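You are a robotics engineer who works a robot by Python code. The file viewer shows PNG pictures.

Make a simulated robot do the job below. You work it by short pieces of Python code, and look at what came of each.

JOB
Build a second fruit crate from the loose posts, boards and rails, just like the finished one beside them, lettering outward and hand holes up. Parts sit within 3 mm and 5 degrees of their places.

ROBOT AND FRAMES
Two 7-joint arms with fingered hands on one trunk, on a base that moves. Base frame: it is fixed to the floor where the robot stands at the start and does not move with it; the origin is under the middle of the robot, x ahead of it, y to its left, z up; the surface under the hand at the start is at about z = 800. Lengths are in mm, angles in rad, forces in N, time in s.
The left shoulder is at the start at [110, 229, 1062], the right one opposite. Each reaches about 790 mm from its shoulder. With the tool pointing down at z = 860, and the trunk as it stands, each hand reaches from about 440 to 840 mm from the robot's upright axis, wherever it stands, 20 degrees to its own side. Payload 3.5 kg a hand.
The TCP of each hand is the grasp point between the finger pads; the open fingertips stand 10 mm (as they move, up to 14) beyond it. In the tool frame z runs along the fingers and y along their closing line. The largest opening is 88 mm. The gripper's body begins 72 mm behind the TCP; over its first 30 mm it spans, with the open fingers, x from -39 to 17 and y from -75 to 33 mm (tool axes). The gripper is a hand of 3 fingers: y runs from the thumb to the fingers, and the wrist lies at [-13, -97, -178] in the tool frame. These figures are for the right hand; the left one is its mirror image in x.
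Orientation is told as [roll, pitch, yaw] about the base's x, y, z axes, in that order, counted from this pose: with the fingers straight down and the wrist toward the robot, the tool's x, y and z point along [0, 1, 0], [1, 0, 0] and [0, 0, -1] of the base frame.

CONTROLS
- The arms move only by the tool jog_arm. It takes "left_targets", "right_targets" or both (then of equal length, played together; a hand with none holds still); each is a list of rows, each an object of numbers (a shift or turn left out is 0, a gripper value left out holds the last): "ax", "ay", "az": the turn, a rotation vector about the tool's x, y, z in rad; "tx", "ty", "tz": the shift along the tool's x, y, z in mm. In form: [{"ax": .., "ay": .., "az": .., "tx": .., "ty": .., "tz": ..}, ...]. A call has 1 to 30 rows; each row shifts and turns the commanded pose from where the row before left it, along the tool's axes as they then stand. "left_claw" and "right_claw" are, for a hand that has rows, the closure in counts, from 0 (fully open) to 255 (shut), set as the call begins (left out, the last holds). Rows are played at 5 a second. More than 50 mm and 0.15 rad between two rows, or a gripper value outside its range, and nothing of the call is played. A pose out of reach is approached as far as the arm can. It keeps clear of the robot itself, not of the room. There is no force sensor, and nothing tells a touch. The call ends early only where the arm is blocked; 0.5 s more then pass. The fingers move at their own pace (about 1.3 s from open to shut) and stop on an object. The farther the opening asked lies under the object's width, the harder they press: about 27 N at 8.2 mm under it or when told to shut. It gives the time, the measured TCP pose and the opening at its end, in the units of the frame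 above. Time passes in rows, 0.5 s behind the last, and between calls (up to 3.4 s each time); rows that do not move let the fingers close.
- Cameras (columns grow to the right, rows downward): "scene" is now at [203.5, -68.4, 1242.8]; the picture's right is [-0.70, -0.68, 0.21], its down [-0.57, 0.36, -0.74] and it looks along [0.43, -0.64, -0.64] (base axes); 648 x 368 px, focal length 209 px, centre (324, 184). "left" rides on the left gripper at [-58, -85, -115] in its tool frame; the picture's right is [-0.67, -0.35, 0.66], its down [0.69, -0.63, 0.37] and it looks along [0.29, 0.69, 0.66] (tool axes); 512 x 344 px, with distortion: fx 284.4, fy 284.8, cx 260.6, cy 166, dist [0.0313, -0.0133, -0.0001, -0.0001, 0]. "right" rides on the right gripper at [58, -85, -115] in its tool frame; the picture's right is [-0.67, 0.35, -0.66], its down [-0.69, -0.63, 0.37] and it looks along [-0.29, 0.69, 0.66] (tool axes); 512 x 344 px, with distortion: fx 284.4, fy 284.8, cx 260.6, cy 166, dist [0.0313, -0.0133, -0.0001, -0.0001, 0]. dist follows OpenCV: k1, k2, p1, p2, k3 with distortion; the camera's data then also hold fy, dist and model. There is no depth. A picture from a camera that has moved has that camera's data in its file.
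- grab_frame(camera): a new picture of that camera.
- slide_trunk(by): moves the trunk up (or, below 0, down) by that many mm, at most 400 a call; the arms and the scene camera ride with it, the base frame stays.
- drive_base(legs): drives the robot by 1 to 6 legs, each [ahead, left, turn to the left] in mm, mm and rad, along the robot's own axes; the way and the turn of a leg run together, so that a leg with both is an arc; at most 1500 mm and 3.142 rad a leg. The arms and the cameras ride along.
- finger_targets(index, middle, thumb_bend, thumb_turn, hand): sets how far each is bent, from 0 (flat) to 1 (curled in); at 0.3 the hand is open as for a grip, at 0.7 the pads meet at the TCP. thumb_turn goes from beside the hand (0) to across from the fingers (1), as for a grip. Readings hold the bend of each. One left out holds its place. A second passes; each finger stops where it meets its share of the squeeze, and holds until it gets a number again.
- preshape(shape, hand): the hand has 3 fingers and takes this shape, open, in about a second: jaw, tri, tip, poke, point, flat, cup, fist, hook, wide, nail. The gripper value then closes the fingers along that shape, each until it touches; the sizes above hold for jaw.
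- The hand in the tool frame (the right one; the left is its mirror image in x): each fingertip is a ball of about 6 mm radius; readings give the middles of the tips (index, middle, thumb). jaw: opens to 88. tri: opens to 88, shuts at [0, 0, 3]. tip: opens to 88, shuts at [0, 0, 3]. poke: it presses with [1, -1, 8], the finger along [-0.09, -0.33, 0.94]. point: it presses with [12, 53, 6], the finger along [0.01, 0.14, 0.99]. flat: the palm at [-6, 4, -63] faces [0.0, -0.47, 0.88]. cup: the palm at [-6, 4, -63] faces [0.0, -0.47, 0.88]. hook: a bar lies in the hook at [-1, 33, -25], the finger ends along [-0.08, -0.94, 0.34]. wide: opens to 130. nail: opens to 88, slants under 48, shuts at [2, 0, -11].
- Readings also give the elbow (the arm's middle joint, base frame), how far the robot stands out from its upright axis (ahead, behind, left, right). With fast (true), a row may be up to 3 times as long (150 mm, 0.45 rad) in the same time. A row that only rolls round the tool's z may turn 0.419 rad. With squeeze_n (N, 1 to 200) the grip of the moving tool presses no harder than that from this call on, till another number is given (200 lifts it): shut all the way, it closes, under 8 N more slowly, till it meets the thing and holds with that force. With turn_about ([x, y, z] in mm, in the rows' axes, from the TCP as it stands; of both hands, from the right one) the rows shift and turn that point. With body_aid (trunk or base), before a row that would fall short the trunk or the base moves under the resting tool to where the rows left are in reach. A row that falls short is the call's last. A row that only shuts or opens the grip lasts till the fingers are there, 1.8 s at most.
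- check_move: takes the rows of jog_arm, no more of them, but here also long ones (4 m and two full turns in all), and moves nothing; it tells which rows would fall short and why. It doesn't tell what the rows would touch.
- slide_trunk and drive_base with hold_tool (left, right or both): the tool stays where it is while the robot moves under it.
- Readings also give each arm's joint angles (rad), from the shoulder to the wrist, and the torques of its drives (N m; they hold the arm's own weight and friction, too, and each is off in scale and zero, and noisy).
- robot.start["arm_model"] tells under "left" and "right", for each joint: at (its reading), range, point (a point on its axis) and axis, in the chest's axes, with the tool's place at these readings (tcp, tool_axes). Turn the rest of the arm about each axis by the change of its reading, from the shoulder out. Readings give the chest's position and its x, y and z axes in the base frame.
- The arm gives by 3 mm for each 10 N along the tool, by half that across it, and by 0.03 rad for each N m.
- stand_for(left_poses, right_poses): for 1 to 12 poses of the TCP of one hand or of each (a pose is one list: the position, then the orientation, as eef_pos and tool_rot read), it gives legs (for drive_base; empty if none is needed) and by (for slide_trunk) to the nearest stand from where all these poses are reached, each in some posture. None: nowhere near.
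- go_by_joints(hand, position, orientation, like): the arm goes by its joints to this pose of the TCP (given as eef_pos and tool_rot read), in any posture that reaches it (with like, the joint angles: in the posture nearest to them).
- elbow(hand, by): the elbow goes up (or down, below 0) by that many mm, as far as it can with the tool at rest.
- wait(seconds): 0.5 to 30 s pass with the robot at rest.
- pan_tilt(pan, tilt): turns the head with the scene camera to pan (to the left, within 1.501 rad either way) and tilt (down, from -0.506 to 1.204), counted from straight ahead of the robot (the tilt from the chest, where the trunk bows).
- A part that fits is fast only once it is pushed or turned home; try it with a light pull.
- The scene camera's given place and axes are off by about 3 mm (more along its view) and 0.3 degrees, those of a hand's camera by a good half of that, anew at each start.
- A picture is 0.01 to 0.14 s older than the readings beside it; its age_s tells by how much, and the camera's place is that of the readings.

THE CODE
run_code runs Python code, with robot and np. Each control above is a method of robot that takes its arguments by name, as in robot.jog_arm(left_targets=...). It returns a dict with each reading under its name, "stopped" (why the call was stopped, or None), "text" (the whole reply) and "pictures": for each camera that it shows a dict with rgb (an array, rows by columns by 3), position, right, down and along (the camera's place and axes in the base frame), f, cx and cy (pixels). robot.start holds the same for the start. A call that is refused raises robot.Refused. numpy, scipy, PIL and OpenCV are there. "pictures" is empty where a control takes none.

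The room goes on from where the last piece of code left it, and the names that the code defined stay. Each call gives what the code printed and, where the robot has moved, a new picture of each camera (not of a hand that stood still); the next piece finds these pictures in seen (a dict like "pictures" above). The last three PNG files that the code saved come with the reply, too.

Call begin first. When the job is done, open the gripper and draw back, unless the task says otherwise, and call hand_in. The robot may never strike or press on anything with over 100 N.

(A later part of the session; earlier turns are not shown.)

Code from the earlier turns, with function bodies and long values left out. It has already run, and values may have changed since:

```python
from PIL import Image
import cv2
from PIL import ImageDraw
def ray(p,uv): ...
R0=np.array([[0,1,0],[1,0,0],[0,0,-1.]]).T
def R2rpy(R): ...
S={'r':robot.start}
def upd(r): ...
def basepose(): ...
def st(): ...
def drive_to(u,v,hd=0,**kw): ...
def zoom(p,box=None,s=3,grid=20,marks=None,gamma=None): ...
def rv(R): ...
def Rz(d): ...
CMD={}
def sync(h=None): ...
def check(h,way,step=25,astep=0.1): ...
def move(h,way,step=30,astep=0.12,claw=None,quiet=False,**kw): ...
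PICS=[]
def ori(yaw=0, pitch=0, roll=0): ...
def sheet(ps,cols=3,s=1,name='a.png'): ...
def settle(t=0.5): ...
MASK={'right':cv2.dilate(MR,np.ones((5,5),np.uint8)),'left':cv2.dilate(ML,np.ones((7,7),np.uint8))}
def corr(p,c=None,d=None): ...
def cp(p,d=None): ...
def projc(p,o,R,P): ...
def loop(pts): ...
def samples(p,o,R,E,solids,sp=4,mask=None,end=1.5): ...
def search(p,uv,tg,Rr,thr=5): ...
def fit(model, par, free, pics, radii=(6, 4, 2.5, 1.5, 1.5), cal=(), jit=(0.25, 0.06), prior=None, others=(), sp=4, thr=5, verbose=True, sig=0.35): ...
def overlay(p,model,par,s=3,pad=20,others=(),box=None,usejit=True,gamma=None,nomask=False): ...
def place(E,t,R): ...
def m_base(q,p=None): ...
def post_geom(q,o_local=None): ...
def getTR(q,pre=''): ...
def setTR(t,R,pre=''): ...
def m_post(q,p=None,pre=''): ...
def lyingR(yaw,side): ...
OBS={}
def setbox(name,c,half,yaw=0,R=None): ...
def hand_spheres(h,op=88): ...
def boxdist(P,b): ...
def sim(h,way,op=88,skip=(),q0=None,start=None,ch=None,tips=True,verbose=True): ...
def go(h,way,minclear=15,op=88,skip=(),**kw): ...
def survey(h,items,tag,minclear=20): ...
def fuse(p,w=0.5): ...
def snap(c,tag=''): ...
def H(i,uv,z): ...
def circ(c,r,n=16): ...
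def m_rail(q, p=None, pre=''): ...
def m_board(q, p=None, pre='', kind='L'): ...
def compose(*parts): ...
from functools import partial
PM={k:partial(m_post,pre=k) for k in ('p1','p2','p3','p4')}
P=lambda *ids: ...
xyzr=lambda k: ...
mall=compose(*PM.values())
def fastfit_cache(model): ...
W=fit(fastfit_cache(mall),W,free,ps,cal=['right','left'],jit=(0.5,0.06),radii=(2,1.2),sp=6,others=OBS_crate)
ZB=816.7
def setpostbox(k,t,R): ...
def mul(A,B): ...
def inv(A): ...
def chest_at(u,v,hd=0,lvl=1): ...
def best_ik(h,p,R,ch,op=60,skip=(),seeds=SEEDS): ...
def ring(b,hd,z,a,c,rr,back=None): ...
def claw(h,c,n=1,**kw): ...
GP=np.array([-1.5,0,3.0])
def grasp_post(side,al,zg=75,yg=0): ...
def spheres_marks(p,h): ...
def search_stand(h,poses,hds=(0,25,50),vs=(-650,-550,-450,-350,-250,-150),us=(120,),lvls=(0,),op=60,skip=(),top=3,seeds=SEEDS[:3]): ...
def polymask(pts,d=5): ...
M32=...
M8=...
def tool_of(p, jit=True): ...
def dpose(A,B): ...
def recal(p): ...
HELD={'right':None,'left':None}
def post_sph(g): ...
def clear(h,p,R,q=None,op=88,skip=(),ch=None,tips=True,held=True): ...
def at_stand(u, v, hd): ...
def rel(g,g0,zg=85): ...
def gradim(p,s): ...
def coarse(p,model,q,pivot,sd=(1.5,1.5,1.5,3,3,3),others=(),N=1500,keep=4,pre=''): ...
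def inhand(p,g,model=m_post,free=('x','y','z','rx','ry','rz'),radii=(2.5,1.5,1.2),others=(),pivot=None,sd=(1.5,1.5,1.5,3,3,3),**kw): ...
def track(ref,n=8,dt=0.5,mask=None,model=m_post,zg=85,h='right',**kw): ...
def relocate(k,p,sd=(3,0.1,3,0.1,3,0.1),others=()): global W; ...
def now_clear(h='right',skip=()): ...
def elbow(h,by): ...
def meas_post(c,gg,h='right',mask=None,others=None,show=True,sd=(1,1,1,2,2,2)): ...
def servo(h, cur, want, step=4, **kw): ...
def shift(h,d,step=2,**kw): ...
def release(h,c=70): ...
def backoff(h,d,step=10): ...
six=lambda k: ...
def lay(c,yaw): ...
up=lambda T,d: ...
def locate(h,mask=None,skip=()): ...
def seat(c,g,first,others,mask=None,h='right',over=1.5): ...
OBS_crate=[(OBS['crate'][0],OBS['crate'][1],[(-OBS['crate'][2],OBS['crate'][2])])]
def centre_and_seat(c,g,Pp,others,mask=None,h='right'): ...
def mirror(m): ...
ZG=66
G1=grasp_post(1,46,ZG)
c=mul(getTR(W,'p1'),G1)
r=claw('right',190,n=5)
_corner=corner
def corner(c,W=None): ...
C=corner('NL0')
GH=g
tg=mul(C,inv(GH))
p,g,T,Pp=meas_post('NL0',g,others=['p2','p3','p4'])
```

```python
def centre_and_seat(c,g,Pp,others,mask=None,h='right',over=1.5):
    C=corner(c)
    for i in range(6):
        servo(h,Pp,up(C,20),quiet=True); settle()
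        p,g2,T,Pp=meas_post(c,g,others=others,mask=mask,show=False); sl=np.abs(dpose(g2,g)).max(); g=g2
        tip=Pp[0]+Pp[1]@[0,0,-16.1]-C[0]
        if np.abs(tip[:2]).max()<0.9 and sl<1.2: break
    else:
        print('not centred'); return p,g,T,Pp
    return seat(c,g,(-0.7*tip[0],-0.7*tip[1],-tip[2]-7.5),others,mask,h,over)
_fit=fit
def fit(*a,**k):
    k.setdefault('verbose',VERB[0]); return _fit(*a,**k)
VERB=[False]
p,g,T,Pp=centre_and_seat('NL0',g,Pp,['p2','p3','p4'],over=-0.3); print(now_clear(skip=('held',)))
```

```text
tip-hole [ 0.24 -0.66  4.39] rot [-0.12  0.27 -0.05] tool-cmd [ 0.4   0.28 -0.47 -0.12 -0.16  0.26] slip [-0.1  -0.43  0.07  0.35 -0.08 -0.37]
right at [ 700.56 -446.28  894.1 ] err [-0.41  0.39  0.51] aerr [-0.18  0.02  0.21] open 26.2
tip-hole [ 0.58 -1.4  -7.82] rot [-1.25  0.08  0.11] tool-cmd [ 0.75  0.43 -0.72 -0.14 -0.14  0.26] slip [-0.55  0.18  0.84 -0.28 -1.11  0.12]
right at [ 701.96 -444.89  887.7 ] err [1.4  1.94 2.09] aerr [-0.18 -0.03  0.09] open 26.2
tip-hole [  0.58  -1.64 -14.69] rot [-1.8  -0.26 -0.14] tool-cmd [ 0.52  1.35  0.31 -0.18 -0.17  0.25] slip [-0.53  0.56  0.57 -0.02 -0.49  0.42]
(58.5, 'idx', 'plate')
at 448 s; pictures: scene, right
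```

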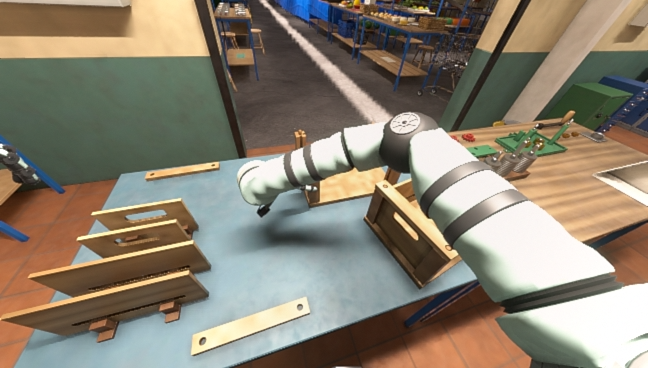

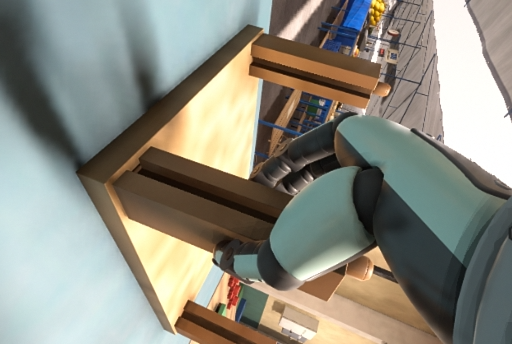

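```python
release('right',70)
W.update(setTR(*C,'p1')); setpostbox('p1',*C)
go('right',(CMD['right'][0]-CMD['right'][1][:,2]*70+[0,0,20],CMD['right'][1]),op=64,skip=('p1',),step=10)
ZG=102
Rg=ori(90,0); top=(C[0]+[0,0,ZG]-Rg@GP,Rg)
way=[up(CMD['right'],80),(top[0]+[-20,0,130],ori(30,0)),up(top,110),up(top,55)]
sim('right',way,op=64); print(check('right',way+[top,up(top,30),(top[0]+[0,0,30],R0)])[:200])
go('right',way,op=64,minclear=10); settle(); st()
p=snap('right','NL0'); p['mask']=M32|MASK['right']
q=fit(compose(m_base,PM['p1'],PM['p3']),W,six('p1'),[p],jit=(0.7,0.1),radii=(3,2,1.2),others=OBS_crate,prior={k:1 for k in six('p1')},verbose=True); print(C[0]); recal(p)
overlay(p,mall,q,s=2,box=(0,0,512,344)).save('a.png')
```

```text
right at [ 704.77 -388.86  949.4 ] err [0.68 2.48 1.26] aerr [-0.18  0.08  0.15] open 65.2
sim clear (23.4, 'mid', 'p1', array([ 700., -449.,  977.])) margin 0.35 err 0.000 q [ 1.44  0.86 -0.83  1.21  2.42 -1.74 -0.41]
every row is in reach
right fingertips at the last pose, as now bent (base frame): [[531.0, -678.0, 949.0], [524.0, -692.0, 950.0], [457.0, -656.0, 949.0]]
right at [ 700.8  -448.01  978.4 ] err [0.5  1.17 1.7 ] aerr [0.17 0.11 0.04] open 65.2
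left [ 542.2   -23.13 1110.7 ] rpy [ -0.11  -0.17 -20.37] open 65.0 q [ 1.87  1.87 -1.18  2.22  2.2  -1.39  0.91] elb [ 244.79  213.93 1221.3 ]
right [ 700.51 -447.27  977.5 ] rpy [ 0.11 -0.06 90.04] open 65.2 q [ 1.43  0.85 -0.8   1.24  2.4  -1.75 -0.38] elb [ 468.65 -679.27 1088.8 ]
base (array([ 113.41, -304.37]), np.float64(-0.007480857081190784)) out [658.0, 256.0, 589.0, 451.0] trunk [-186.0, 268.0] chest [ 143.08 -302.41 1107.5 ] t 458.1
n 245 med|r| 0.05 inl 0.98 p1x=701.68(0.19) p1y=-448.59(0.38) p1z=816.87(0.72) p1rx=-0.18(0.15) p1ry=0.05(0.13) p1rz=0.21(0.28)
[ 701.8  -449.18  816.7 ]
at 458 s; pictures: scene, right, a.png
```

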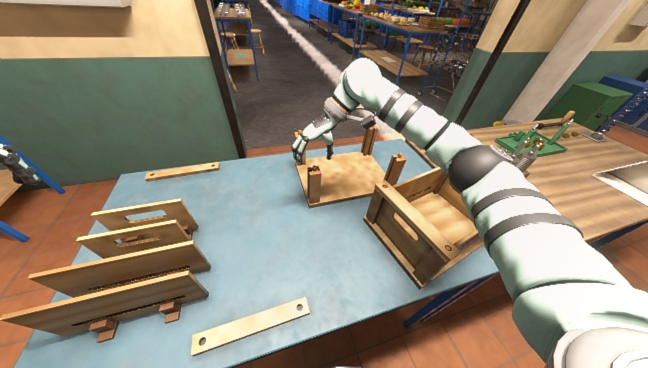

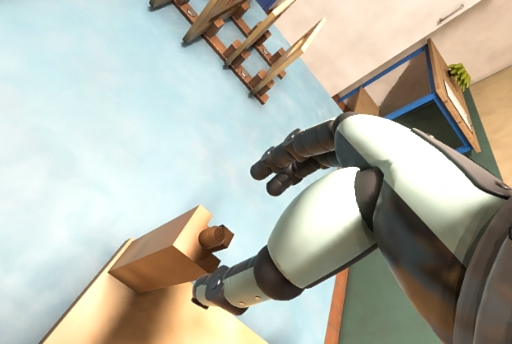

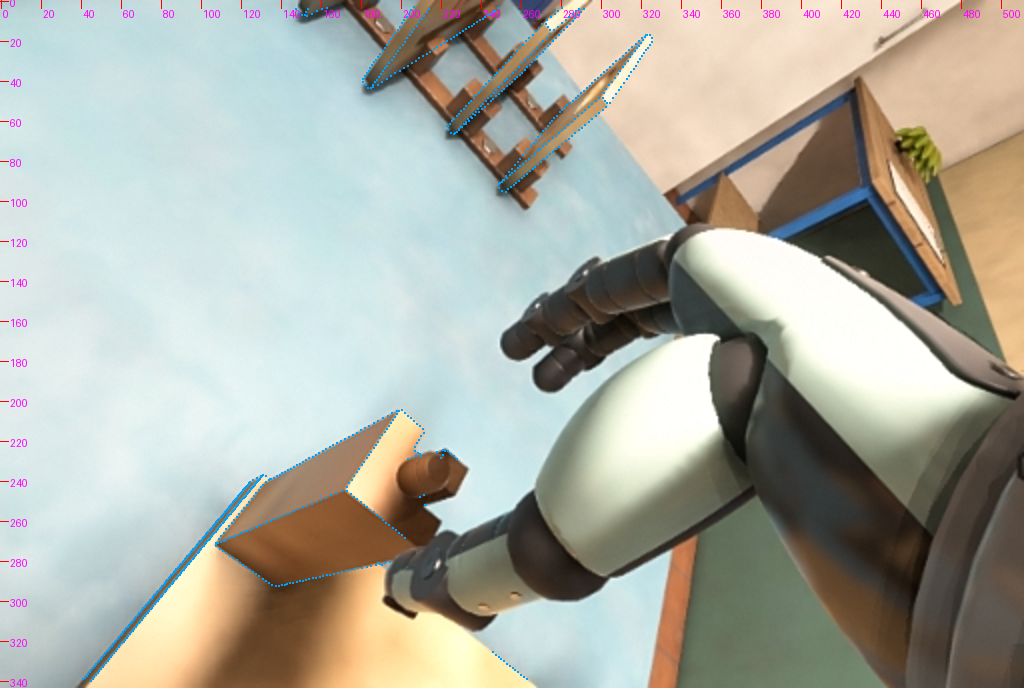

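```python
Pn=getTR(q,'p1'); top=(Pn[0]+[0,0,ZG]-Rg@GP,Rg)
go('right',[up(top,30),top],op=64,skip=('p1',),step=8); settle()
r=claw('right',140); r=claw('right',186,n=5)
print(r['right_opening'],r['right_fingertips'],r['right_bend'])
g1=mul(inv(top),Pn)
shift('right',(0,0,6),step=1.5); settle()
p,g,T,Pp=meas_post('NL0',g1,others=['p3','b2','b3','b4'],show=False)
if Pp[0][2]>820:
    shift('right',(0,0,20),step=3); settle()
    p,g,T,Pp=meas_post('NL0',g,others=['p3','b2','b3','b4'])
```

```text
right at [ 700.66 -448.49  922.4 ] err [0.49 0.09 0.53] aerr [0.06 0.11 0.04] open 65.2
27.5 [[5.3, 19.1, 2.8], [-9.3, 19.7, 2.9], [-0.5, -20.5, 2.4]] [0.58, 0.57, 0.57, 1.0]
right at [ 700.22 -449.84  928.1 ] err [ 0.04 -1.26  0.23] aerr [0.17 0.11 0.04] open 27.6
tip-hole [ 0.08 -0.05 -9.67] rot [-0.36 -0.02 -0.12] tool-cmd [-0.07 -0.87  0.65  0.17  0.03  0.01] slip [-0.32  0.03  0.39  0.35 -0.1   0.34]
right at [ 698.92 -450.66  947.6 ] err [-1.25 -2.07 -0.27] aerr [0.06 0.11 0.04] open 27.7
tip-hole [-0.07 -0.78  9.72] rot [-0.63 -0.06  0.02] tool-cmd [-0.41 -1.13  0.16  0.15  0.02  0.01] slip [-0.15 -0.37  0.12  0.25 -0.04 -0.13]
at 468 s; pictures: scene, right, a.png
```

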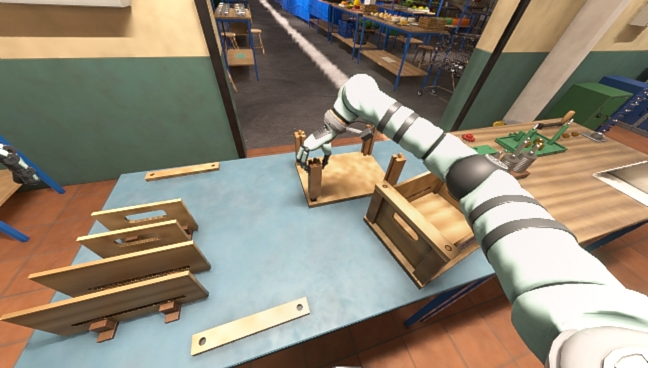

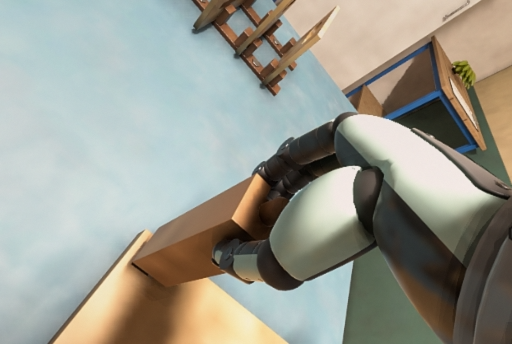

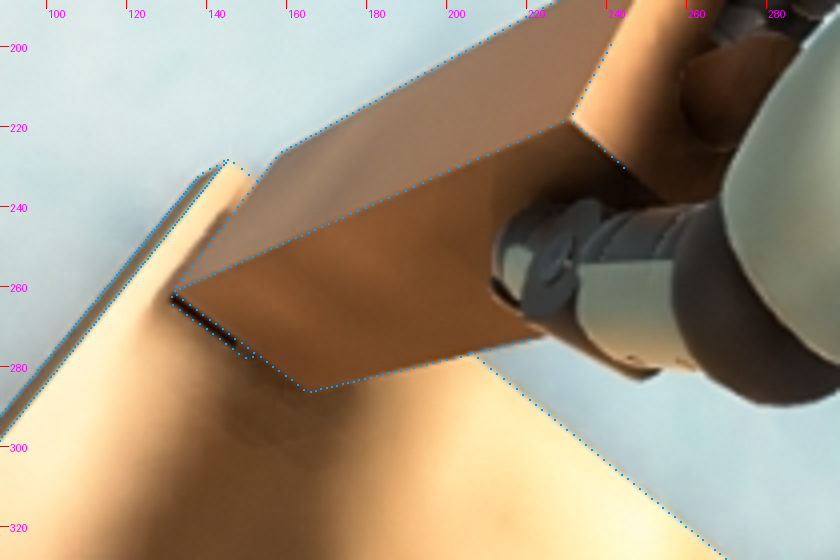

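```python
OBS.pop('p1'); HELD['right']=post_sph(g)
C=corner('NL'); tg=mul(mul(up(C,28),inv(Pp)),CMD['right'])
go('right',tg,op=30,skip=('plate',),step=10,astep=0.08); settle(); print(now_clear(skip=('held',)))
p,g,T,Pp=meas_post('NL',g,others=['p2','p3'],show=False)
p,g,T,Pp=centre_and_seat('NL',g,Pp,['p2','p3'],over=1.5)
```

```text
right at [ 701.89 -448.34  951.6 ] err [ 0.05 -0.57  1.54] aerr [-0.24 -0.23  0.27] open 27.6
(94.5, 'elbow', 'crate')
tip-hole [ 1.44 -0.82 12.07] rot [-0.06  0.04 -0.33] tool-cmd [ 0.33 -0.2   0.59 -0.05 -0.15  0.16] slip [-0.08 -0.02  0.28  0.04  0.    0.48]
tip-hole [-0.05 -1.82  3.71] rot [-0.21  0.13  1.5 ] tool-cmd [ 0.64 -1.15  0.04 -0.13 -0.05  0.33] slip [-0.64 -0.15 -0.36  0.03 -0.11 -1.34]
tip-hole [-0.65  1.37  3.75] rot [ 0.22  0.17 -0.03] tool-cmd [ 0.2  -0.59  0.1   0.07 -0.04  0.3 ] slip [ 0.34 -0.2   0.2   0.17  0.01  0.  ]
tip-hole [0.21 0.36 3.88] rot [ 0.09 -0.3   0.01] tool-cmd [-0.1  -0.58 -0.1   0.14 -0.27  0.29] slip [ 0.21 -0.   -0.18 -0.06  0.02 -0.03]
right at [ 699.82 -446.57  930.8 ] err [-0.49  0.26 -0.04] aerr [ 0.05 -0.22  0.39] open 27.7
tip-hole [ 0.55 -0.24 -7.41] rot [-0.47 -0.72 -1.74] tool-cmd [-0.2  -0.42 -0.26  0.11 -0.34  0.26] slip [-0.3   0.37 -0.24 -0.37 -0.55  1.72]
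right at [ 699.9  -447.61  921.9 ] err [-0.65 -0.55  1.24] aerr [ 0.05 -0.4   0.39] open 27.7
tip-hole [  0.66  -0.27 -16.59] rot [-0.2  -0.58 -1.64] tool-cmd [-0.28 -0.35  0.72  0.22 -0.29  0.26] slip [-0.14  0.07 -0.02  0.09  0.16 -0.09]
at 480 s; pictures: scene, right
```

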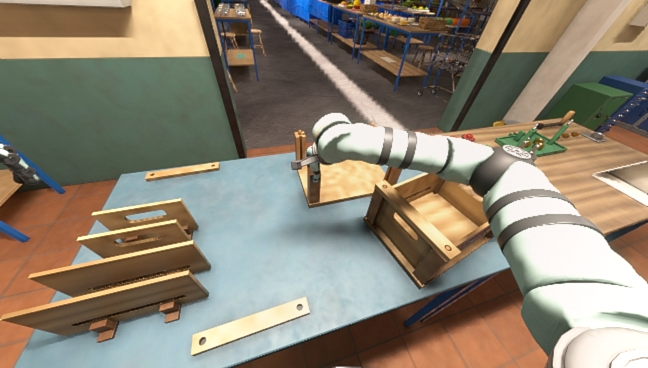

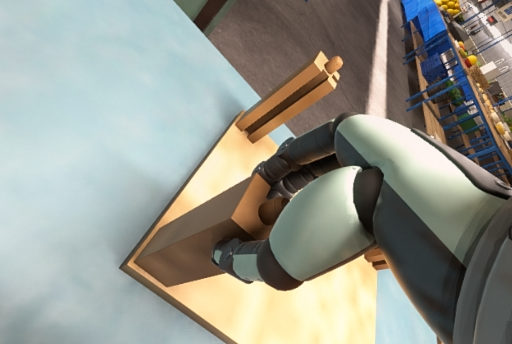

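```python
move('right',(CMD['right'][0]+[0.3,0,0.7],Rz(1.2)@CMD['right'][1]),step=1); settle()
release('right',70)
W.update(setTR(*C,'p1')); setpostbox('p1',*C)
go('right',up(CMD['right'],110),op=64,skip=('p1',),step=10)
drive_to(110,-430,np.radians(15)); sync(); upd(robot.pan_tilt(pan=-0.45,tilt=0.6))
claw('right',0,n=2)
n0=len(PICS)
B1=np.array([795,-582,880.])
survey('right',[(B1,ori(0,15),420,(150,150)),(B1,ori(45,15),420,(150,150)),(B1,ori(-45,20),420,(150,160))],'posts')
mp=compose(m_base,PM['p1'],PM['p2'],PM['p3'],PM['p4'])
fr=sum([[k+'x',k+'y',k+'rz'] for k in ('p1','p2','p3','p4')],[])
W=fit(fastfit_cache(mp),W,fr+['x','y','yaw'],PICS[n0:],jit=(0.5,0.06),radii=(3,2,1.2),others=OBS_crate,verbose=True,sp=3)
for k,c in (('p1','NL'),('p2','FR'),('p3','FL'),('p4','NR')): print(c,dpose(getTR(W,k),corner(c)))
sheet([overlay(p,mp,W,s=1.7,box=(0,0,400,344),others=OBS_crate) for p in PICS[n0:]],3)
```

```text
right at [ 701.25 -447.52  923.2 ] err [ 0.41 -0.46  1.84] aerr [ 0.05 -0.16  0.1 ] open 27.7
right at [ 699.95 -448.02 1032.5 ] err [-0.9  -0.96  1.14] aerr [-0.   -0.17  0.22] open 65.1
n 1745 med|r| 0.14 inl 0.96 p1x=701.83(0.37) p1y=-448.84(0.38) p1rz=-0.05(0.40) p2x=887.81(0.42) p2y=-716.77(0.41) p2rz=0.46(0.52) p3x=888.39(0.40) p3y=-449.63(0.40) p3rz=-1.65(0.34) p4x=701.09(0.36) p4y=-715.97(0.38) p4rz=0.24(0.37) x=794.95(0.39) y=-583.00(0.41) yaw=-0.07(0.05)
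NL [-0.27  1.05  0.    0.    0.   -0.05]
FR [ 0.02 -0.65  0.    0.    0.    0.46]
FL [ 0.29  0.48  0.    0.    0.   -1.65]
NR [-0.7  -0.08  0.    0.    0.    0.25]
at 501 s; pictures: scene, right, left
```

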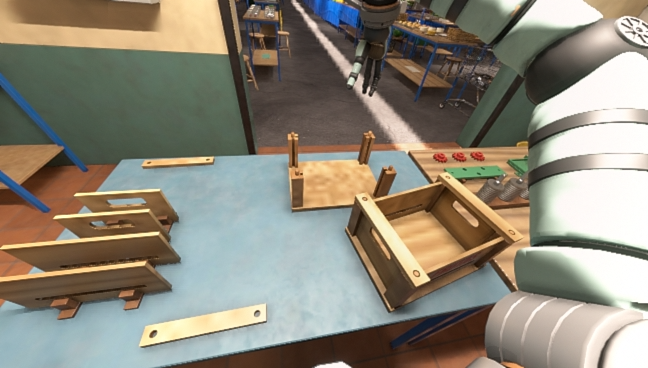

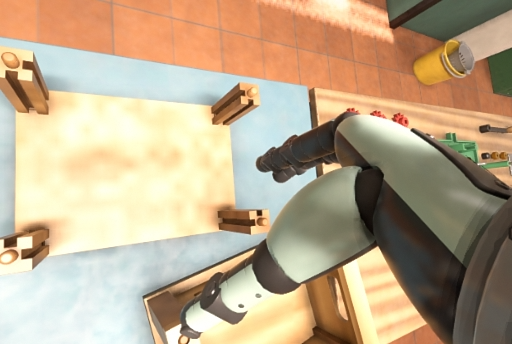

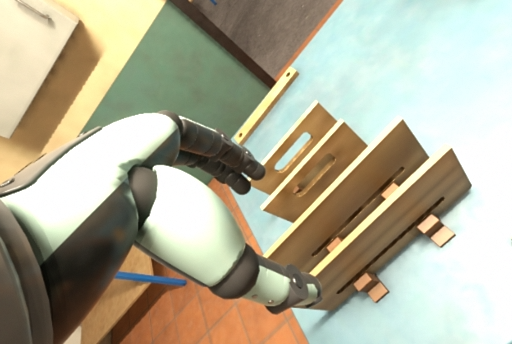

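```python
pn=[p for p in PICS if p['tag']=='p2near'][-1]; ph=[p for p in PICS if p['tag']=='p2hover'][-1]; pp=[p for p in PICS if p['tag']=='p1' and p['cam']=='right'][-1]
mb=compose(*[PM[k] for k in ('b1','b2','b3','b4')])
sheet([zoom(pn,(85,165,135,210),12,gamma=0.7),zoom(pn,(135,105,195,165),9,gamma=0.7),zoom(pp,(60,140,120,200),9,gamma=0.7),overlay(pp,mb,W,s=3.5,box=(40,0,210,140),gamma=0.7),zoom(ph,(120,220,170,265),12,gamma=0.7),overlay(PICS[15],mb,W,s=4,box=(265,25,415,165))],3,name='b.png')
```

```text
at 501 s; pictures: b.png
```

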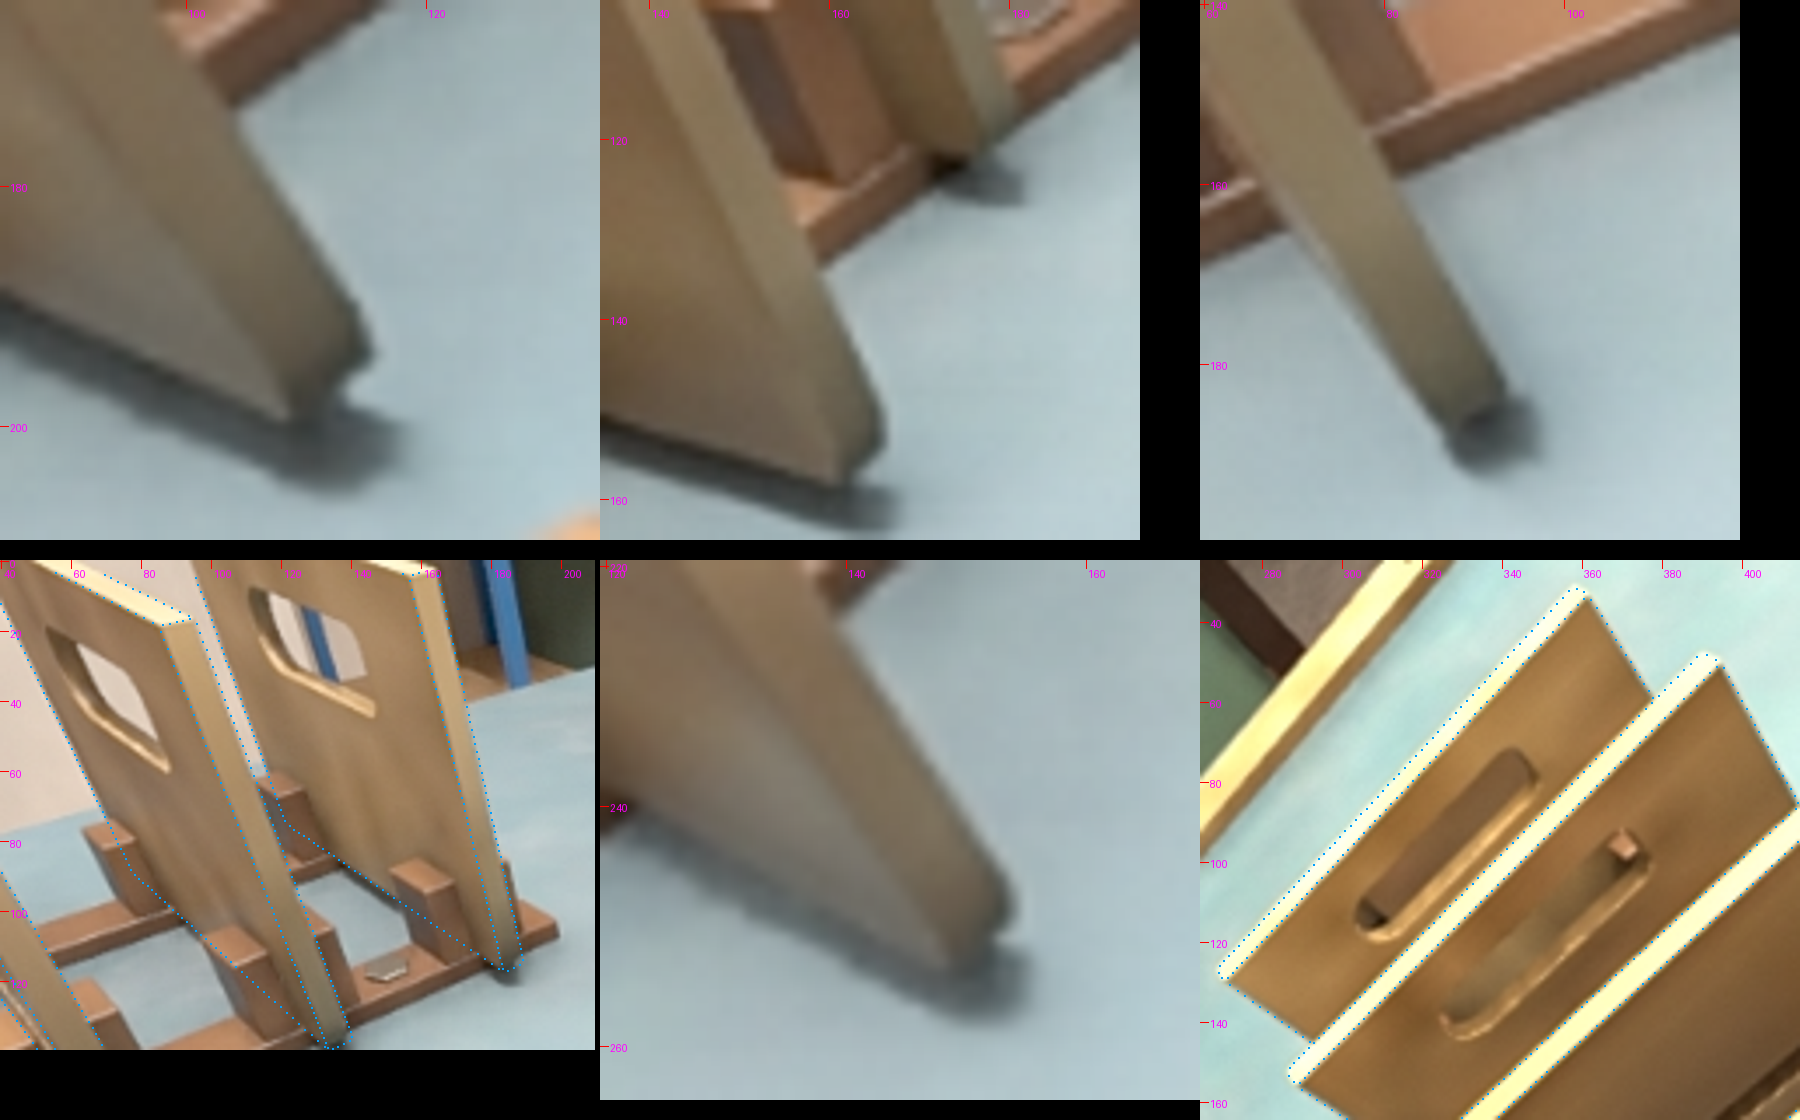

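```python
def onplane(p,uv,u):
    q=cp(p); v=ray(q,uv); t=(u-q['position'][0])/v[:,0]; return q['position']+v*t[:,None]
print(onplane(PICS[15],[(309,120),(349,80),(343,71),(303,112),(330,100),(322,91)],684.74-4)-[0,-40.5,925])
print(onplane(PICS[15],[(342,210),(462,111),(402,166),(400,160)],560.6-4)-[0,-40.7,925])
def side(s):
    a,b,yw={'F':('p2','p3',90),'N':('p4','p1',-90),'L':('p1','p3',0),'R':('p4','p2',0)}[s]
    ta=getTR(W,a)[0]; tb=getTR(W,b)[0]; d=tb-ta; y=np.degrees(np.arctan2(d[1],d[0]))
    return np.r_[(ta+tb)[:2]/2,ZB+W['bh']],Rz(y)   # board x from the -v/-u post to the other
def grasp_board(depth=18,off=0,flip=False):
    # board frame: x along, y = z cross x, z up.  Not flipped: tool x = board x
    R=np.array([[1,0,0],[0,-1,0],[0,0,-1.]]).T
    if flip: R=Rz(180)@R
    return np.array([off,0,-depth])-R@GP,R
GB=grasp_board(18); a=mul(getTR(W,'b1'),GB); f=mul(side('F'),GB); print(a[0],np.degrees(R2rpy(a[1])),f[0],np.degrees(R2rpy(f[1])))
search_stand('right',[a,up(a,170)],hds=(0,-15),us=(-80,0),vs=(-150,-50,50),lvls=(1,),skip=('b1','b2'),op=40)
search_stand('right',[f,up(f,150)],hds=(20,35,50),us=(110,),vs=(-550,-450,-350),lvls=(1,),op=40)
```

```text
[[680.74  38.45 -40.59]
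 [680.74 -38.4  -41.72]
 [680.74 -39.58 -21.81]
 [680.74  35.51 -20.96]
 [680.74  -2.05 -42.6 ]
 [680.74  -2.63 -19.4 ]]
[[556.6   87.73 -78.74]
 [556.6  -89.6  -83.11]
 [556.6   -3.32 -91.65]
 [556.6   -6.24 -77.31]]
[498.73 -39.23 910.42] [ 0.    0.   -0.03] [ 888.11 -581.7   919.2 ] [ 0.    0.   -0.12]
   hd 0 u -80 v -50 l 1 m0.91 (72.9, 'f1', 'b3') [ 1.59  0.57 -1.22  1.6   1.38 -1.74  1.92]
   hd -15 u -80 v 50 l 1 m0.86 (72.9, 'f1', 'b3') [ 1.58  0.46 -1.17  1.48  1.32 -1.58  1.58]
   hd 0 u 0 v -150 l 1 m0.72 (72.9, 'f1', 'b3') [ 1.77  0.33 -1.37  1.61  1.52 -1.87  2.28]
   hd 35 u 110 v -550 l 1 m1.11 (89.3, 'cam', 'p3') [ 1.2   1.38 -0.99  1.41  1.43 -1.36  1.43]
   hd 20 u 110 v -450 l 1 m1.03 (74.2, 'elbow', 'crate') [ 1.31  1.12 -0.95  1.19  1.4  -1.33  1.15]
   hd 20 u 110 v -350 l 1 m1.01 (81.9, 'elbow', 'crate') [ 1.19  1.29 -0.9   1.17  1.51 -1.2   0.91]
at 501 s; pictures: none, as the robot has not moved
```

```python
go('right',(np.array([600,-520,1130.]),ori(15,0)))
b,hd=basepose(); upd(robot.drive_base(legs=[[-100,0,0]])); drive_to(-70,-50,0); sync(); upd(robot.pan_tilt(pan=0,tilt=0.55))
go('right',[up(a,150),up(a,60)],op=45,claw=125,skip=('b1',)); settle(); st(); print(now_clear())
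M45=M32|polymask([(240,178),(262,150),(300,130),(300,200),(255,207)])|polymask([(200,255),(225,240),(262,245),(262,300),(225,300),(203,285)])
p=snap('right','b1'); p['mask']=M45
W=fit(fastfit_cache(mall),W,['b1x','b1rz','b2x','b2rz'],[p],jit=(0.6,0.08),radii=(3,2,1.2),verbose=True); recal(p)
overlay(p,mall,W,s=2,box=(0,0,512,344)).save('a.png')
```

```text
right at [ 599.14 -519.71 1129.  ] err [-0.86  0.29 -1.  ] aerr [-0.11 -0.03  0.21] open 87.0
right at [498.24 -39.47 971.3 ] err [-0.5  -0.24  0.88] aerr [-0.11 -0.06 -0.11] open 44.7
left [ 353.41  237.1  1109.1 ] rpy [ -0.11  -0.34 -19.51] open 65.0 q [ 1.87  1.87 -1.18  2.21  2.2  -1.4   0.91] elb [  52.    465.02 1220.9 ]
right [498.07 -39.32 971.4 ] rpy [-0.11  0.06 -0.14] open 44.7 q [ 1.77  0.63 -1.28  1.63  1.57 -1.77  1.97] elb [ 317.52 -327.68 1146.6 ]
base (array([-72.89, -46.19]), np.float64(0.009519142918809231)) out [628.0, 257.0, 590.0, 335.0] trunk [-187.0, 268.0] chest [ -42.63  -49.68 1105.6 ] t 513.2
(42.1, 'mid', 'b1')
n 560 med|r| 0.15 inl 0.92 b1x=498.94(0.21) b1rz=-0.02(0.04) b2x=560.68(0.23) b2rz=0.00(0.13)
at 513 s; pictures: scene, right, left, a.png
```

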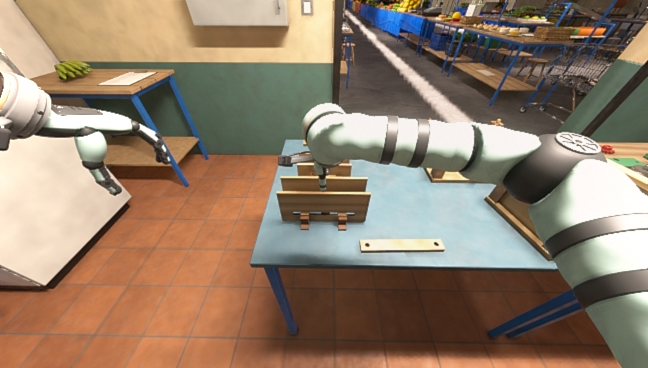

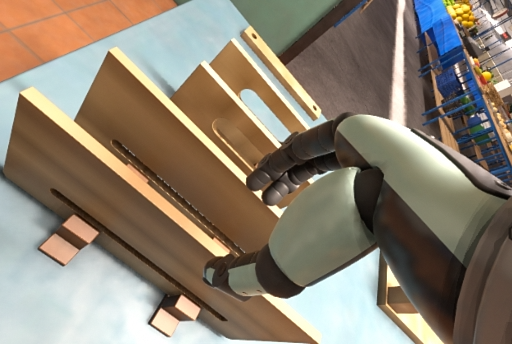

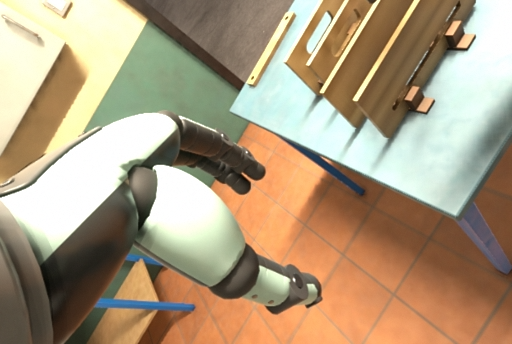

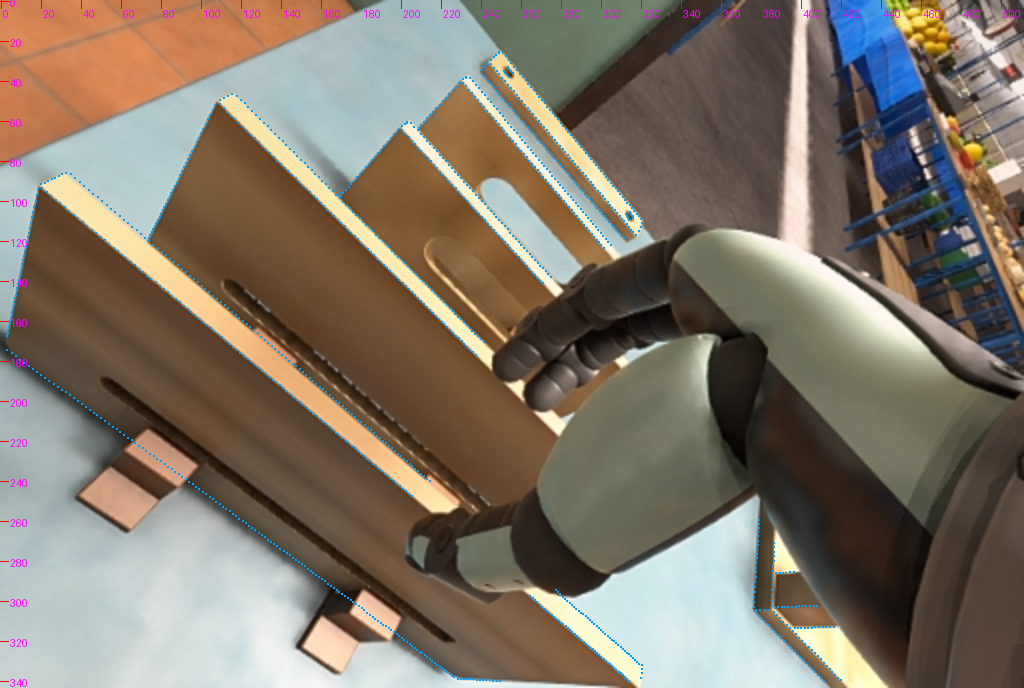

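```python
a=mul(getTR(W,'b1'),GB)
go('right',[up(a,30),a],op=45,skip=('b1',),step=8,minclear=10); settle()
r=claw('right',205); r=claw('right',247,n=5)
print(r['right_opening'],r['right_fingertips'],r['right_bend'])
shift('right',(0,0,10)); settle()
W.update(cb=4,cw=1.5,bh=119,sl=88,sz0=81,sz1=88,hl=40,hz0=20,hz1=42)
def m_board(q,p=None,pre='',kind='L'):
    t,R=getTR(q,pre); a,b,Hh=q['len'+kind]/2,q['bt']/2,q['bh']; cb,cw=q['cb'],q['cw']
    sq=((-1,-1),(1,-1),(1,1),(-1,1))
    E=loop([(i*a,j*b,0) for i,j in sq])+[np.array([(i*a,j*b,0),(i*a,j*b,-Hh+cb)]) for i,j in sq]+loop([(i*a,j*(b-cw),-Hh) for i,j in sq])
    l,z0,z1=(q['sl']-4,q['sz0'],q['sz1']) if kind=='L' else (q['hl']-11,q['hz0'],q['hz1'])
    for j in (-1,1): E+=[np.array([(-l,j*b,-z),(l,j*b,-z)]) for z in (z0,z1)]
    return place(E,t,R),[(t,R,[((-a,-b,-Hh+cb),(a,b,0)),((-a,-b+cw,-Hh),(a,b-cw,0))])]
PM.update({k:partial(m_board,pre=k,kind='L' if k in('b1','b2') else 'S') for k in ('b1','b2','b3','b4')}); mall=compose(*PM.values())
mL=partial(m_board,kind='L'); mS=partial(m_board,kind='S')
p=snap('right','b1held'); p['mask']=M8
g,q=inhand(p,inv(GB),model=mL,sd=(1,1,1,2,1,1.5),verbose=True); print(dpose(g,inv(GB)))
q=fit(mL,q,['x','y','z','rx','ry','rz','bh','sz0','sz1'],[p],jit=None,radii=(3,2,1.5),sp=3,verbose=True)
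overlay(p,mL,q,s=2.5,box=(0,0,512,344),gamma=0.8).save('a.png')
```

```text
right at [500.71 -38.95 910.6 ] err [1.77 0.28 0.18] aerr [ 0.06 -0.06 -0.12] open 44.7
5.1 [[5.3, 6.0, 2.9], [-8.6, 7.9, 3.5], [0.2, -8.7, 1.8]] [0.69, 0.68, 0.68, 1.0]
right at [499.9  -38.51 920.1 ] err [ 0.96  0.72 -0.32] aerr [ 0.29 -0.06 -0.06] open 4.4
n 485 med|r| 0.15 inl 0.97 x=503.10(0.40) y=-38.99(0.36) z=932.58(0.48) rx=-0.02(0.10) ry=0.62(0.12) rz=-0.02(0.08)
[ 1.37  2.72  2.52  2.5  -0.79  0.27]
n 492 med|r| 0.05 inl 1.00 x=506.78(0.72) y=-36.05(0.56) z=928.12(0.88) rx=0.30(0.10) ry=-0.35(0.16) rz=0.22(0.07) bh=129.56(1.56) sz0=88.42(1.07) sz1=92.45(1.08)
at 521 s; pictures: scene, right, a.png
```

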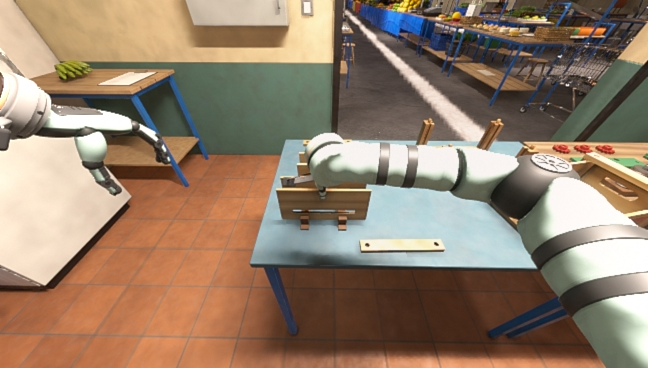

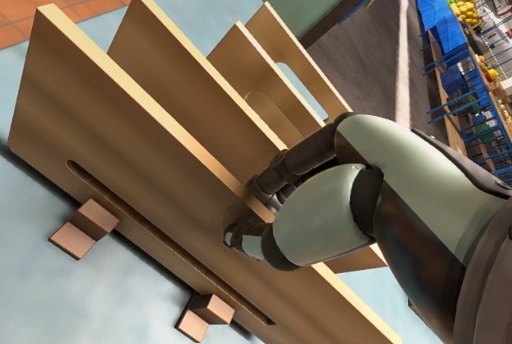

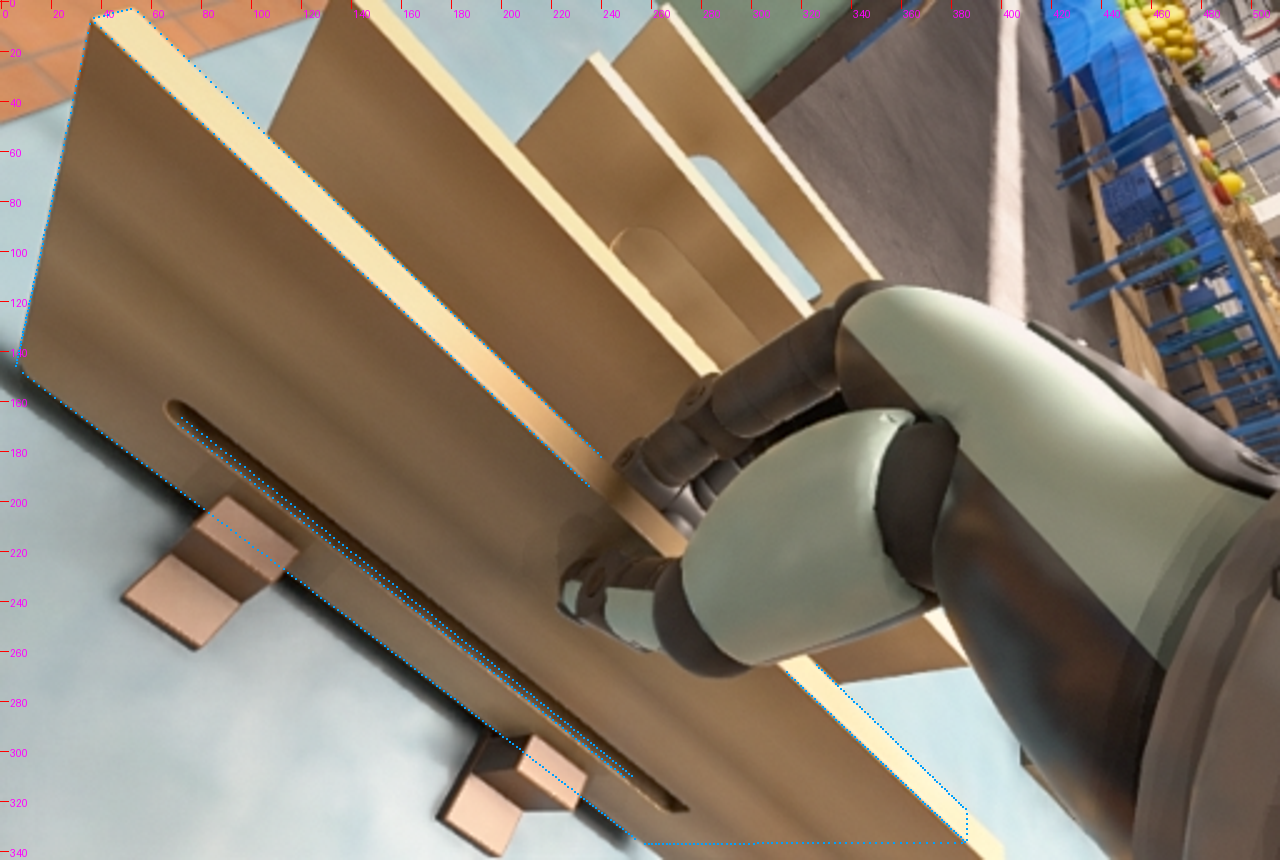

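```python
pb=[x for x in PICS if x['tag']=='b1'][-1]
def rect_face(p,t,R,yoff,xr,zr,s=4,jit=True):
    o,Rc=corr(p,None,p.get('jit') if jit else None)
    xs=np.arange(xr[1],xr[0],-1/s); zs=np.arange(zr[1],zr[0],-1/s); Z,X=np.meshgrid(zs,xs,indexing='ij')
    Pw=np.c_[X.ravel(),np.full(X.size,yoff),Z.ravel()]@R.T+t
    uv=projc(p,o,Rc,Pw).reshape(X.shape+(2,)).astype(np.float32)
    im=Image.fromarray(cv2.remap(p['rgb'],uv[...,0],uv[...,1],cv2.INTER_CUBIC)); d=ImageDraw.Draw(im,'RGBA')
    for x in range(int(np.ceil(xr[0]/10)*10),xr[1],10):
        c=(xr[1]-x)*s; d.line([(c,0),(c,im.size[1])],fill=(0,255,255,50)); d.text((c+1,1),str(x),fill=(255,0,255))
    for z in range(int(np.ceil(zr[0]/10)*10),zr[1],10):
        c=(zr[1]-z)*s; d.line([(0,c),(im.size[0],c)],fill=(0,255,255,50)); d.text((1,c),str(z),fill=(255,0,255))
    return im
t,R=getTR(W,'b1'); t3,R3=getTR(W,'b4')
sheet([rect_face(pb,t,R,4,(-135,135),(-130,10),5),rect_face(pn,*getTR(W,'b2'),4,(-135,135),(-130,10),5)],1)
```

```text
at 521 s; pictures: a.png
```

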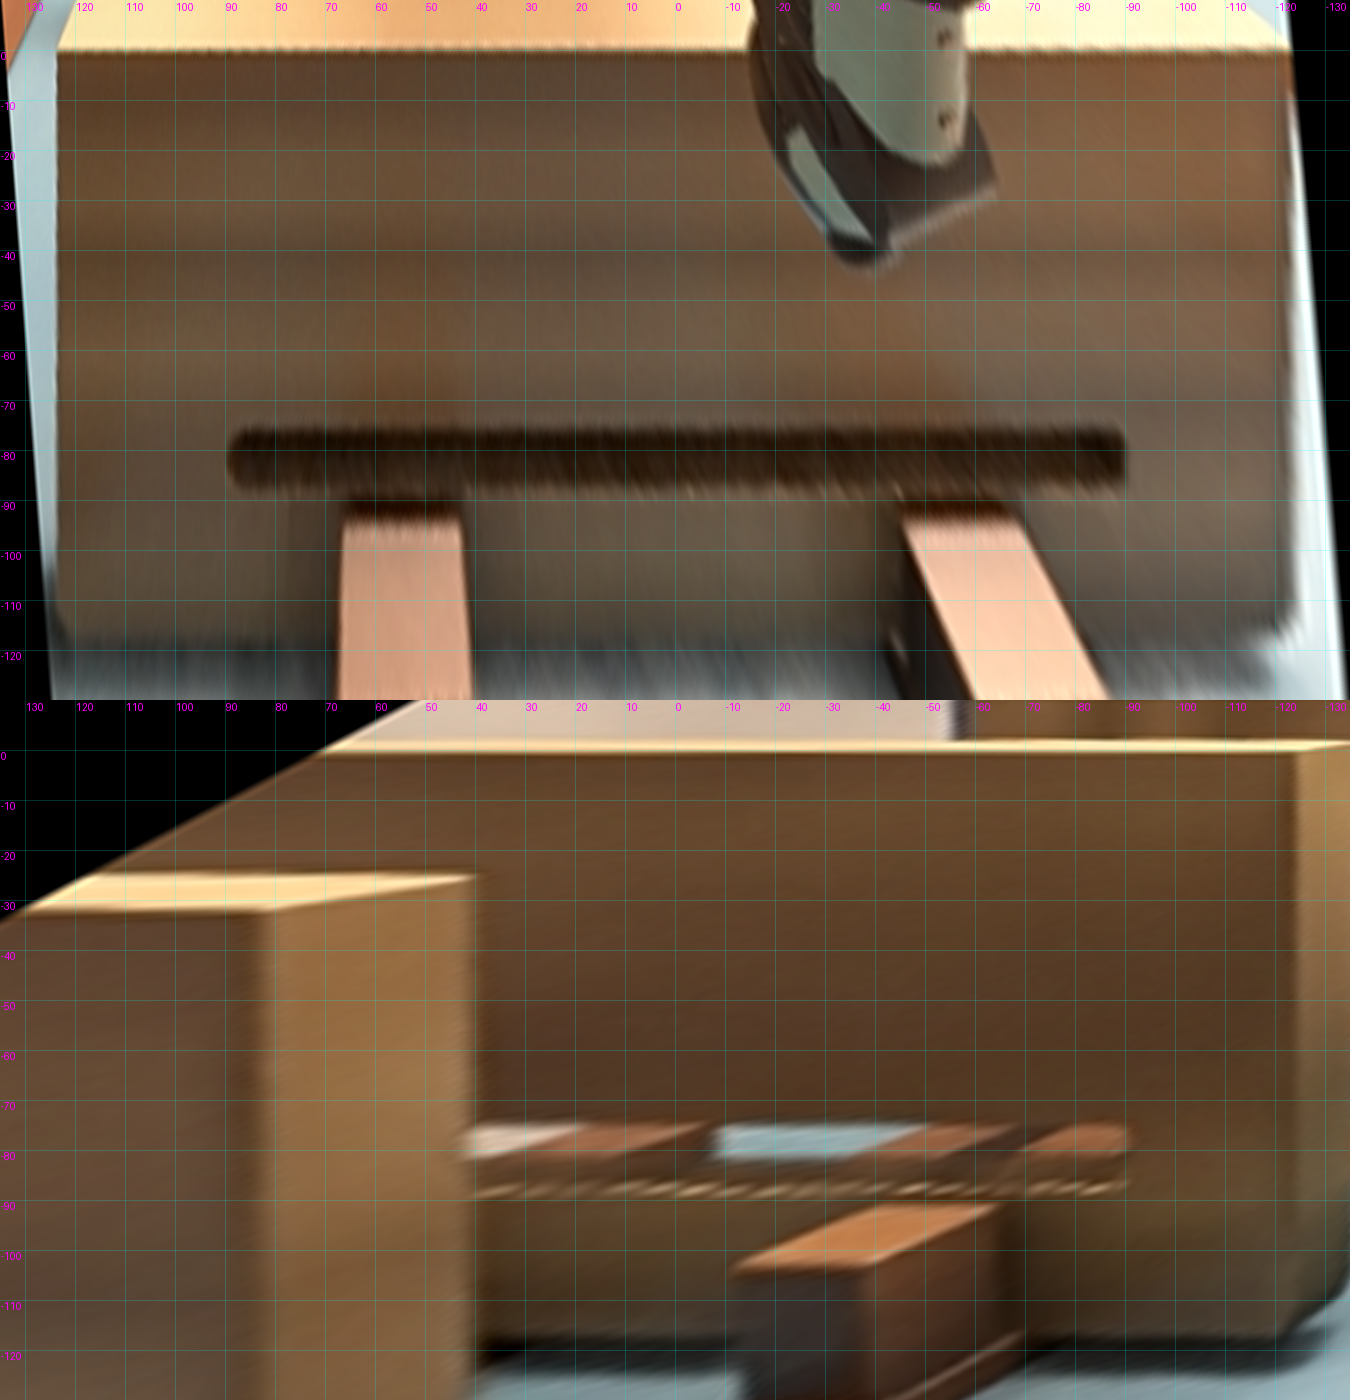

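```python
def stadium(l,z0,z1,y,n=4):
    r=(z1-z0)/2; zc=-(z0+z1)/2; rr=r*2/(1+np.cos(np.pi/n/2)); pts=[]
    for s in (1,-1):
        for k,t in enumerate(np.linspace(-np.pi/2,np.pi/2,n+1)):
            q=r if k in (0,n) else rr; pts.append((s*(l-r+q*np.cos(t)),y,zc+s*q*np.sin(t)))
    return loop(pts)
def m_board(q,p=None,pre='',kind='L'):
    t,R=getTR(q,pre); a,b,Hh=q['len'+kind]/2,q['bt']/2,q['bh']; cb,cw=q['cb'],q['cw']
    sq=((-1,-1),(1,-1),(1,1),(-1,1))
    E=loop([(i*a,j*b,0) for i,j in sq])+[np.array([(i*a,j*b,0),(i*a,j*b,-Hh+cb)]) for i,j in sq]+loop([(i*(a-cw),j*(b-cw),-Hh) for i,j in sq])+loop([(i*a,j*b,-Hh+cb) for i,j in sq])
    l,z0,z1=(q['sl'],q['sz0'],q['sz1']) if kind=='L' else (q['hl'],q['hz0'],q['hz1'])
    for j in (-1,1): E+=stadium(l,z0,z1,j*b,3 if kind=='L' else 5)
    return place(E,t,R),[(t,R,[((-a,-b,-Hh+cb),(a,b,0)),((-a+cw,-b+cw,-Hh),(a-cw,b-cw,0))])]
PM.update({k:partial(m_board,pre=k,kind='L' if k in('b1','b2') else 'S') for k in ('b1','b2','b3','b4')}); mall=compose(*PM.values())
mL=partial(m_board,kind='L'); mS=partial(m_board,kind='S'); mb=compose(*[PM[k] for k in ('b1','b2','b3','b4')])
W.update(bh=118,sl=90,sz0=75.3,sz1=87.5,cb=4,cw=1.5)
rack=[(np.array([590,v,815.]),np.eye(3),[((-130,-12,-15),(130,12,22))]) for v in (-40.6+55,-40.6-55)]
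ps=[PICS[11],ph,pn,pp,pb]+[x for x in PICS if x['tag']=='NL0']+[x for x in PICS if x['tag']=='p2' and x['cam']=='right']
pb['mask']=M45.copy(); pb['mask'][300:,300:]=0
q=fit(fastfit_cache(mb),W,['lenL','lenS','bt','bh','cb','sl','sz0','sz1','hl','hz0','hz1']+[k+s for k in ('b1','b2','b3','b4') for s in 'xyz'],ps,jit=(0.5,0.06),radii=(2,1.5,1.2),sp=3,others=rack,verbose=True,prior=dict(cb=0.5))
```

```text
n 3893 med|r| 0.12 inl 0.95 lenL=247.39(0.36) lenS=167.56(0.31) bt=7.38(0.04) bh=119.88(0.30) cb=2.94(0.27) sl=90.29(0.50) sz0=75.81(0.17) sz1=88.25(0.22) hl=40.75(0.36) hz0=19.42(0.14) hz1=43.14(0.20) b1x=499.26(0.22) b1y=-40.48(0.43) b1z=925.65(0.27) b2x=561.12(0.26) b2y=-40.48(0.43) b2z=925.61(0.27) b3x=623.04(0.31) b3y=-40.33(0.44) b3z=925.68(0.29) b4x=685.08(0.38) b4y=-40.33(0.45) b4z=925.64(0.30)
at 521 s; pictures: none, as the robot has not moved
```

```python
W=dict(q); W.update(bt=7.5,bh=119.7,cb=3,lenL=247.6,lenS=167.7)
def relb(g,g0,a=124):
    f=lambda x:g0[1].T@((g[0]+g[1]@x)-(g0[0]+g0[1]@x))
    return 'grip',f(np.array([0,0,-18.])),'+end',f(np.array([a,0,-119.])),'-end',f(np.array([-a,0,-119.])),'rot',np.degrees(rv(g0[1].T@g[1]))
def trackb(ref,model=mL,n=4,dt=0.7,h='right',a=124):
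    g=ref
    for i in range(n):
        if dt: settle(dt)
        p=snap(h,'trk'); p['mask']=M8
        g,q=inhand(p,ref,model=model,sd=(1,1,1,2,1,1.5))
        print(S['r']['t'],*relb(g,ref,a),S['r'][h+'_opening'])
    return g,q,p
p=PICS[-1]; g,q=inhand(p,inv(GB),model=mL,sd=(1,1,1,2,1,1.5),verbose=True); print(*relb(g,inv(GB)))
shift('right',(0,0,35),step=5)
g,q,p=trackb(inv(GB),n=6)
overlay(p,mL,q,s=2.5,box=(0,0,512,344),gamma=0.8).save('a.png')
```

```text
n 604 med|r| 0.12 inl 0.97 x=501.32(0.28) y=-40.11(0.27) z=934.69(0.34) rx=-0.07(0.07) ry=0.12(0.09) rz=-0.08(0.05)
grip [ 0.06 -0.37 -0.4 ] +end [-1.02  2.62 -1.67] -end [-1.    3.17  0.98] rot [ 1.85  0.61 -0.14]
right at [500.74 -38.19 954.4 ] err [ 1.8   1.04 -1.02] aerr [ 0.29 -0.06 -0.06] open 3.5
523.9 grip [-0.11 -0.08 -0.3 ] +end [0.44 6.24 0.57] -end [ 0.49  1.3  -1.03] rot [ 2.18 -0.35  1.15] 3.3
524.6 grip [ 0.69 -0.83 -1.8 ] +end [ 0.44  0.03 -2.09] -end [ 0.46  2.46 -1.46] rot [ 1.18  0.14 -0.56] 3.5
525.3 grip [ 0.01 -0.23 -0.36] +end [2.95 7.08 3.65] -end [ 3.13  1.89 -4.05] rot [ 2.66 -1.75  1.24] 4.1
526.0 grip [ 0.2  -0.26 -0.83] +end [ 0.12  0.81 -0.92] -end [ 0.21  7.15 -0.56] rot [ 2.41  0.05 -1.47] 3.4
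526.7 grip [ 0.73 -0.74 -2.09] +end [ 1.8   0.95 -0.75] -end [ 1.81  2.   -3.37] rot [ 1.26 -0.61 -0.24] 2.8
527.4 grip [ 0.33 -0.75 -1.14] +end [2.13 1.09 1.13] -end [ 2.2   5.07 -3.23] rot [ 2.18 -1.03 -0.9 ] 3.8
at 527 s; pictures: scene, right, a.png
```

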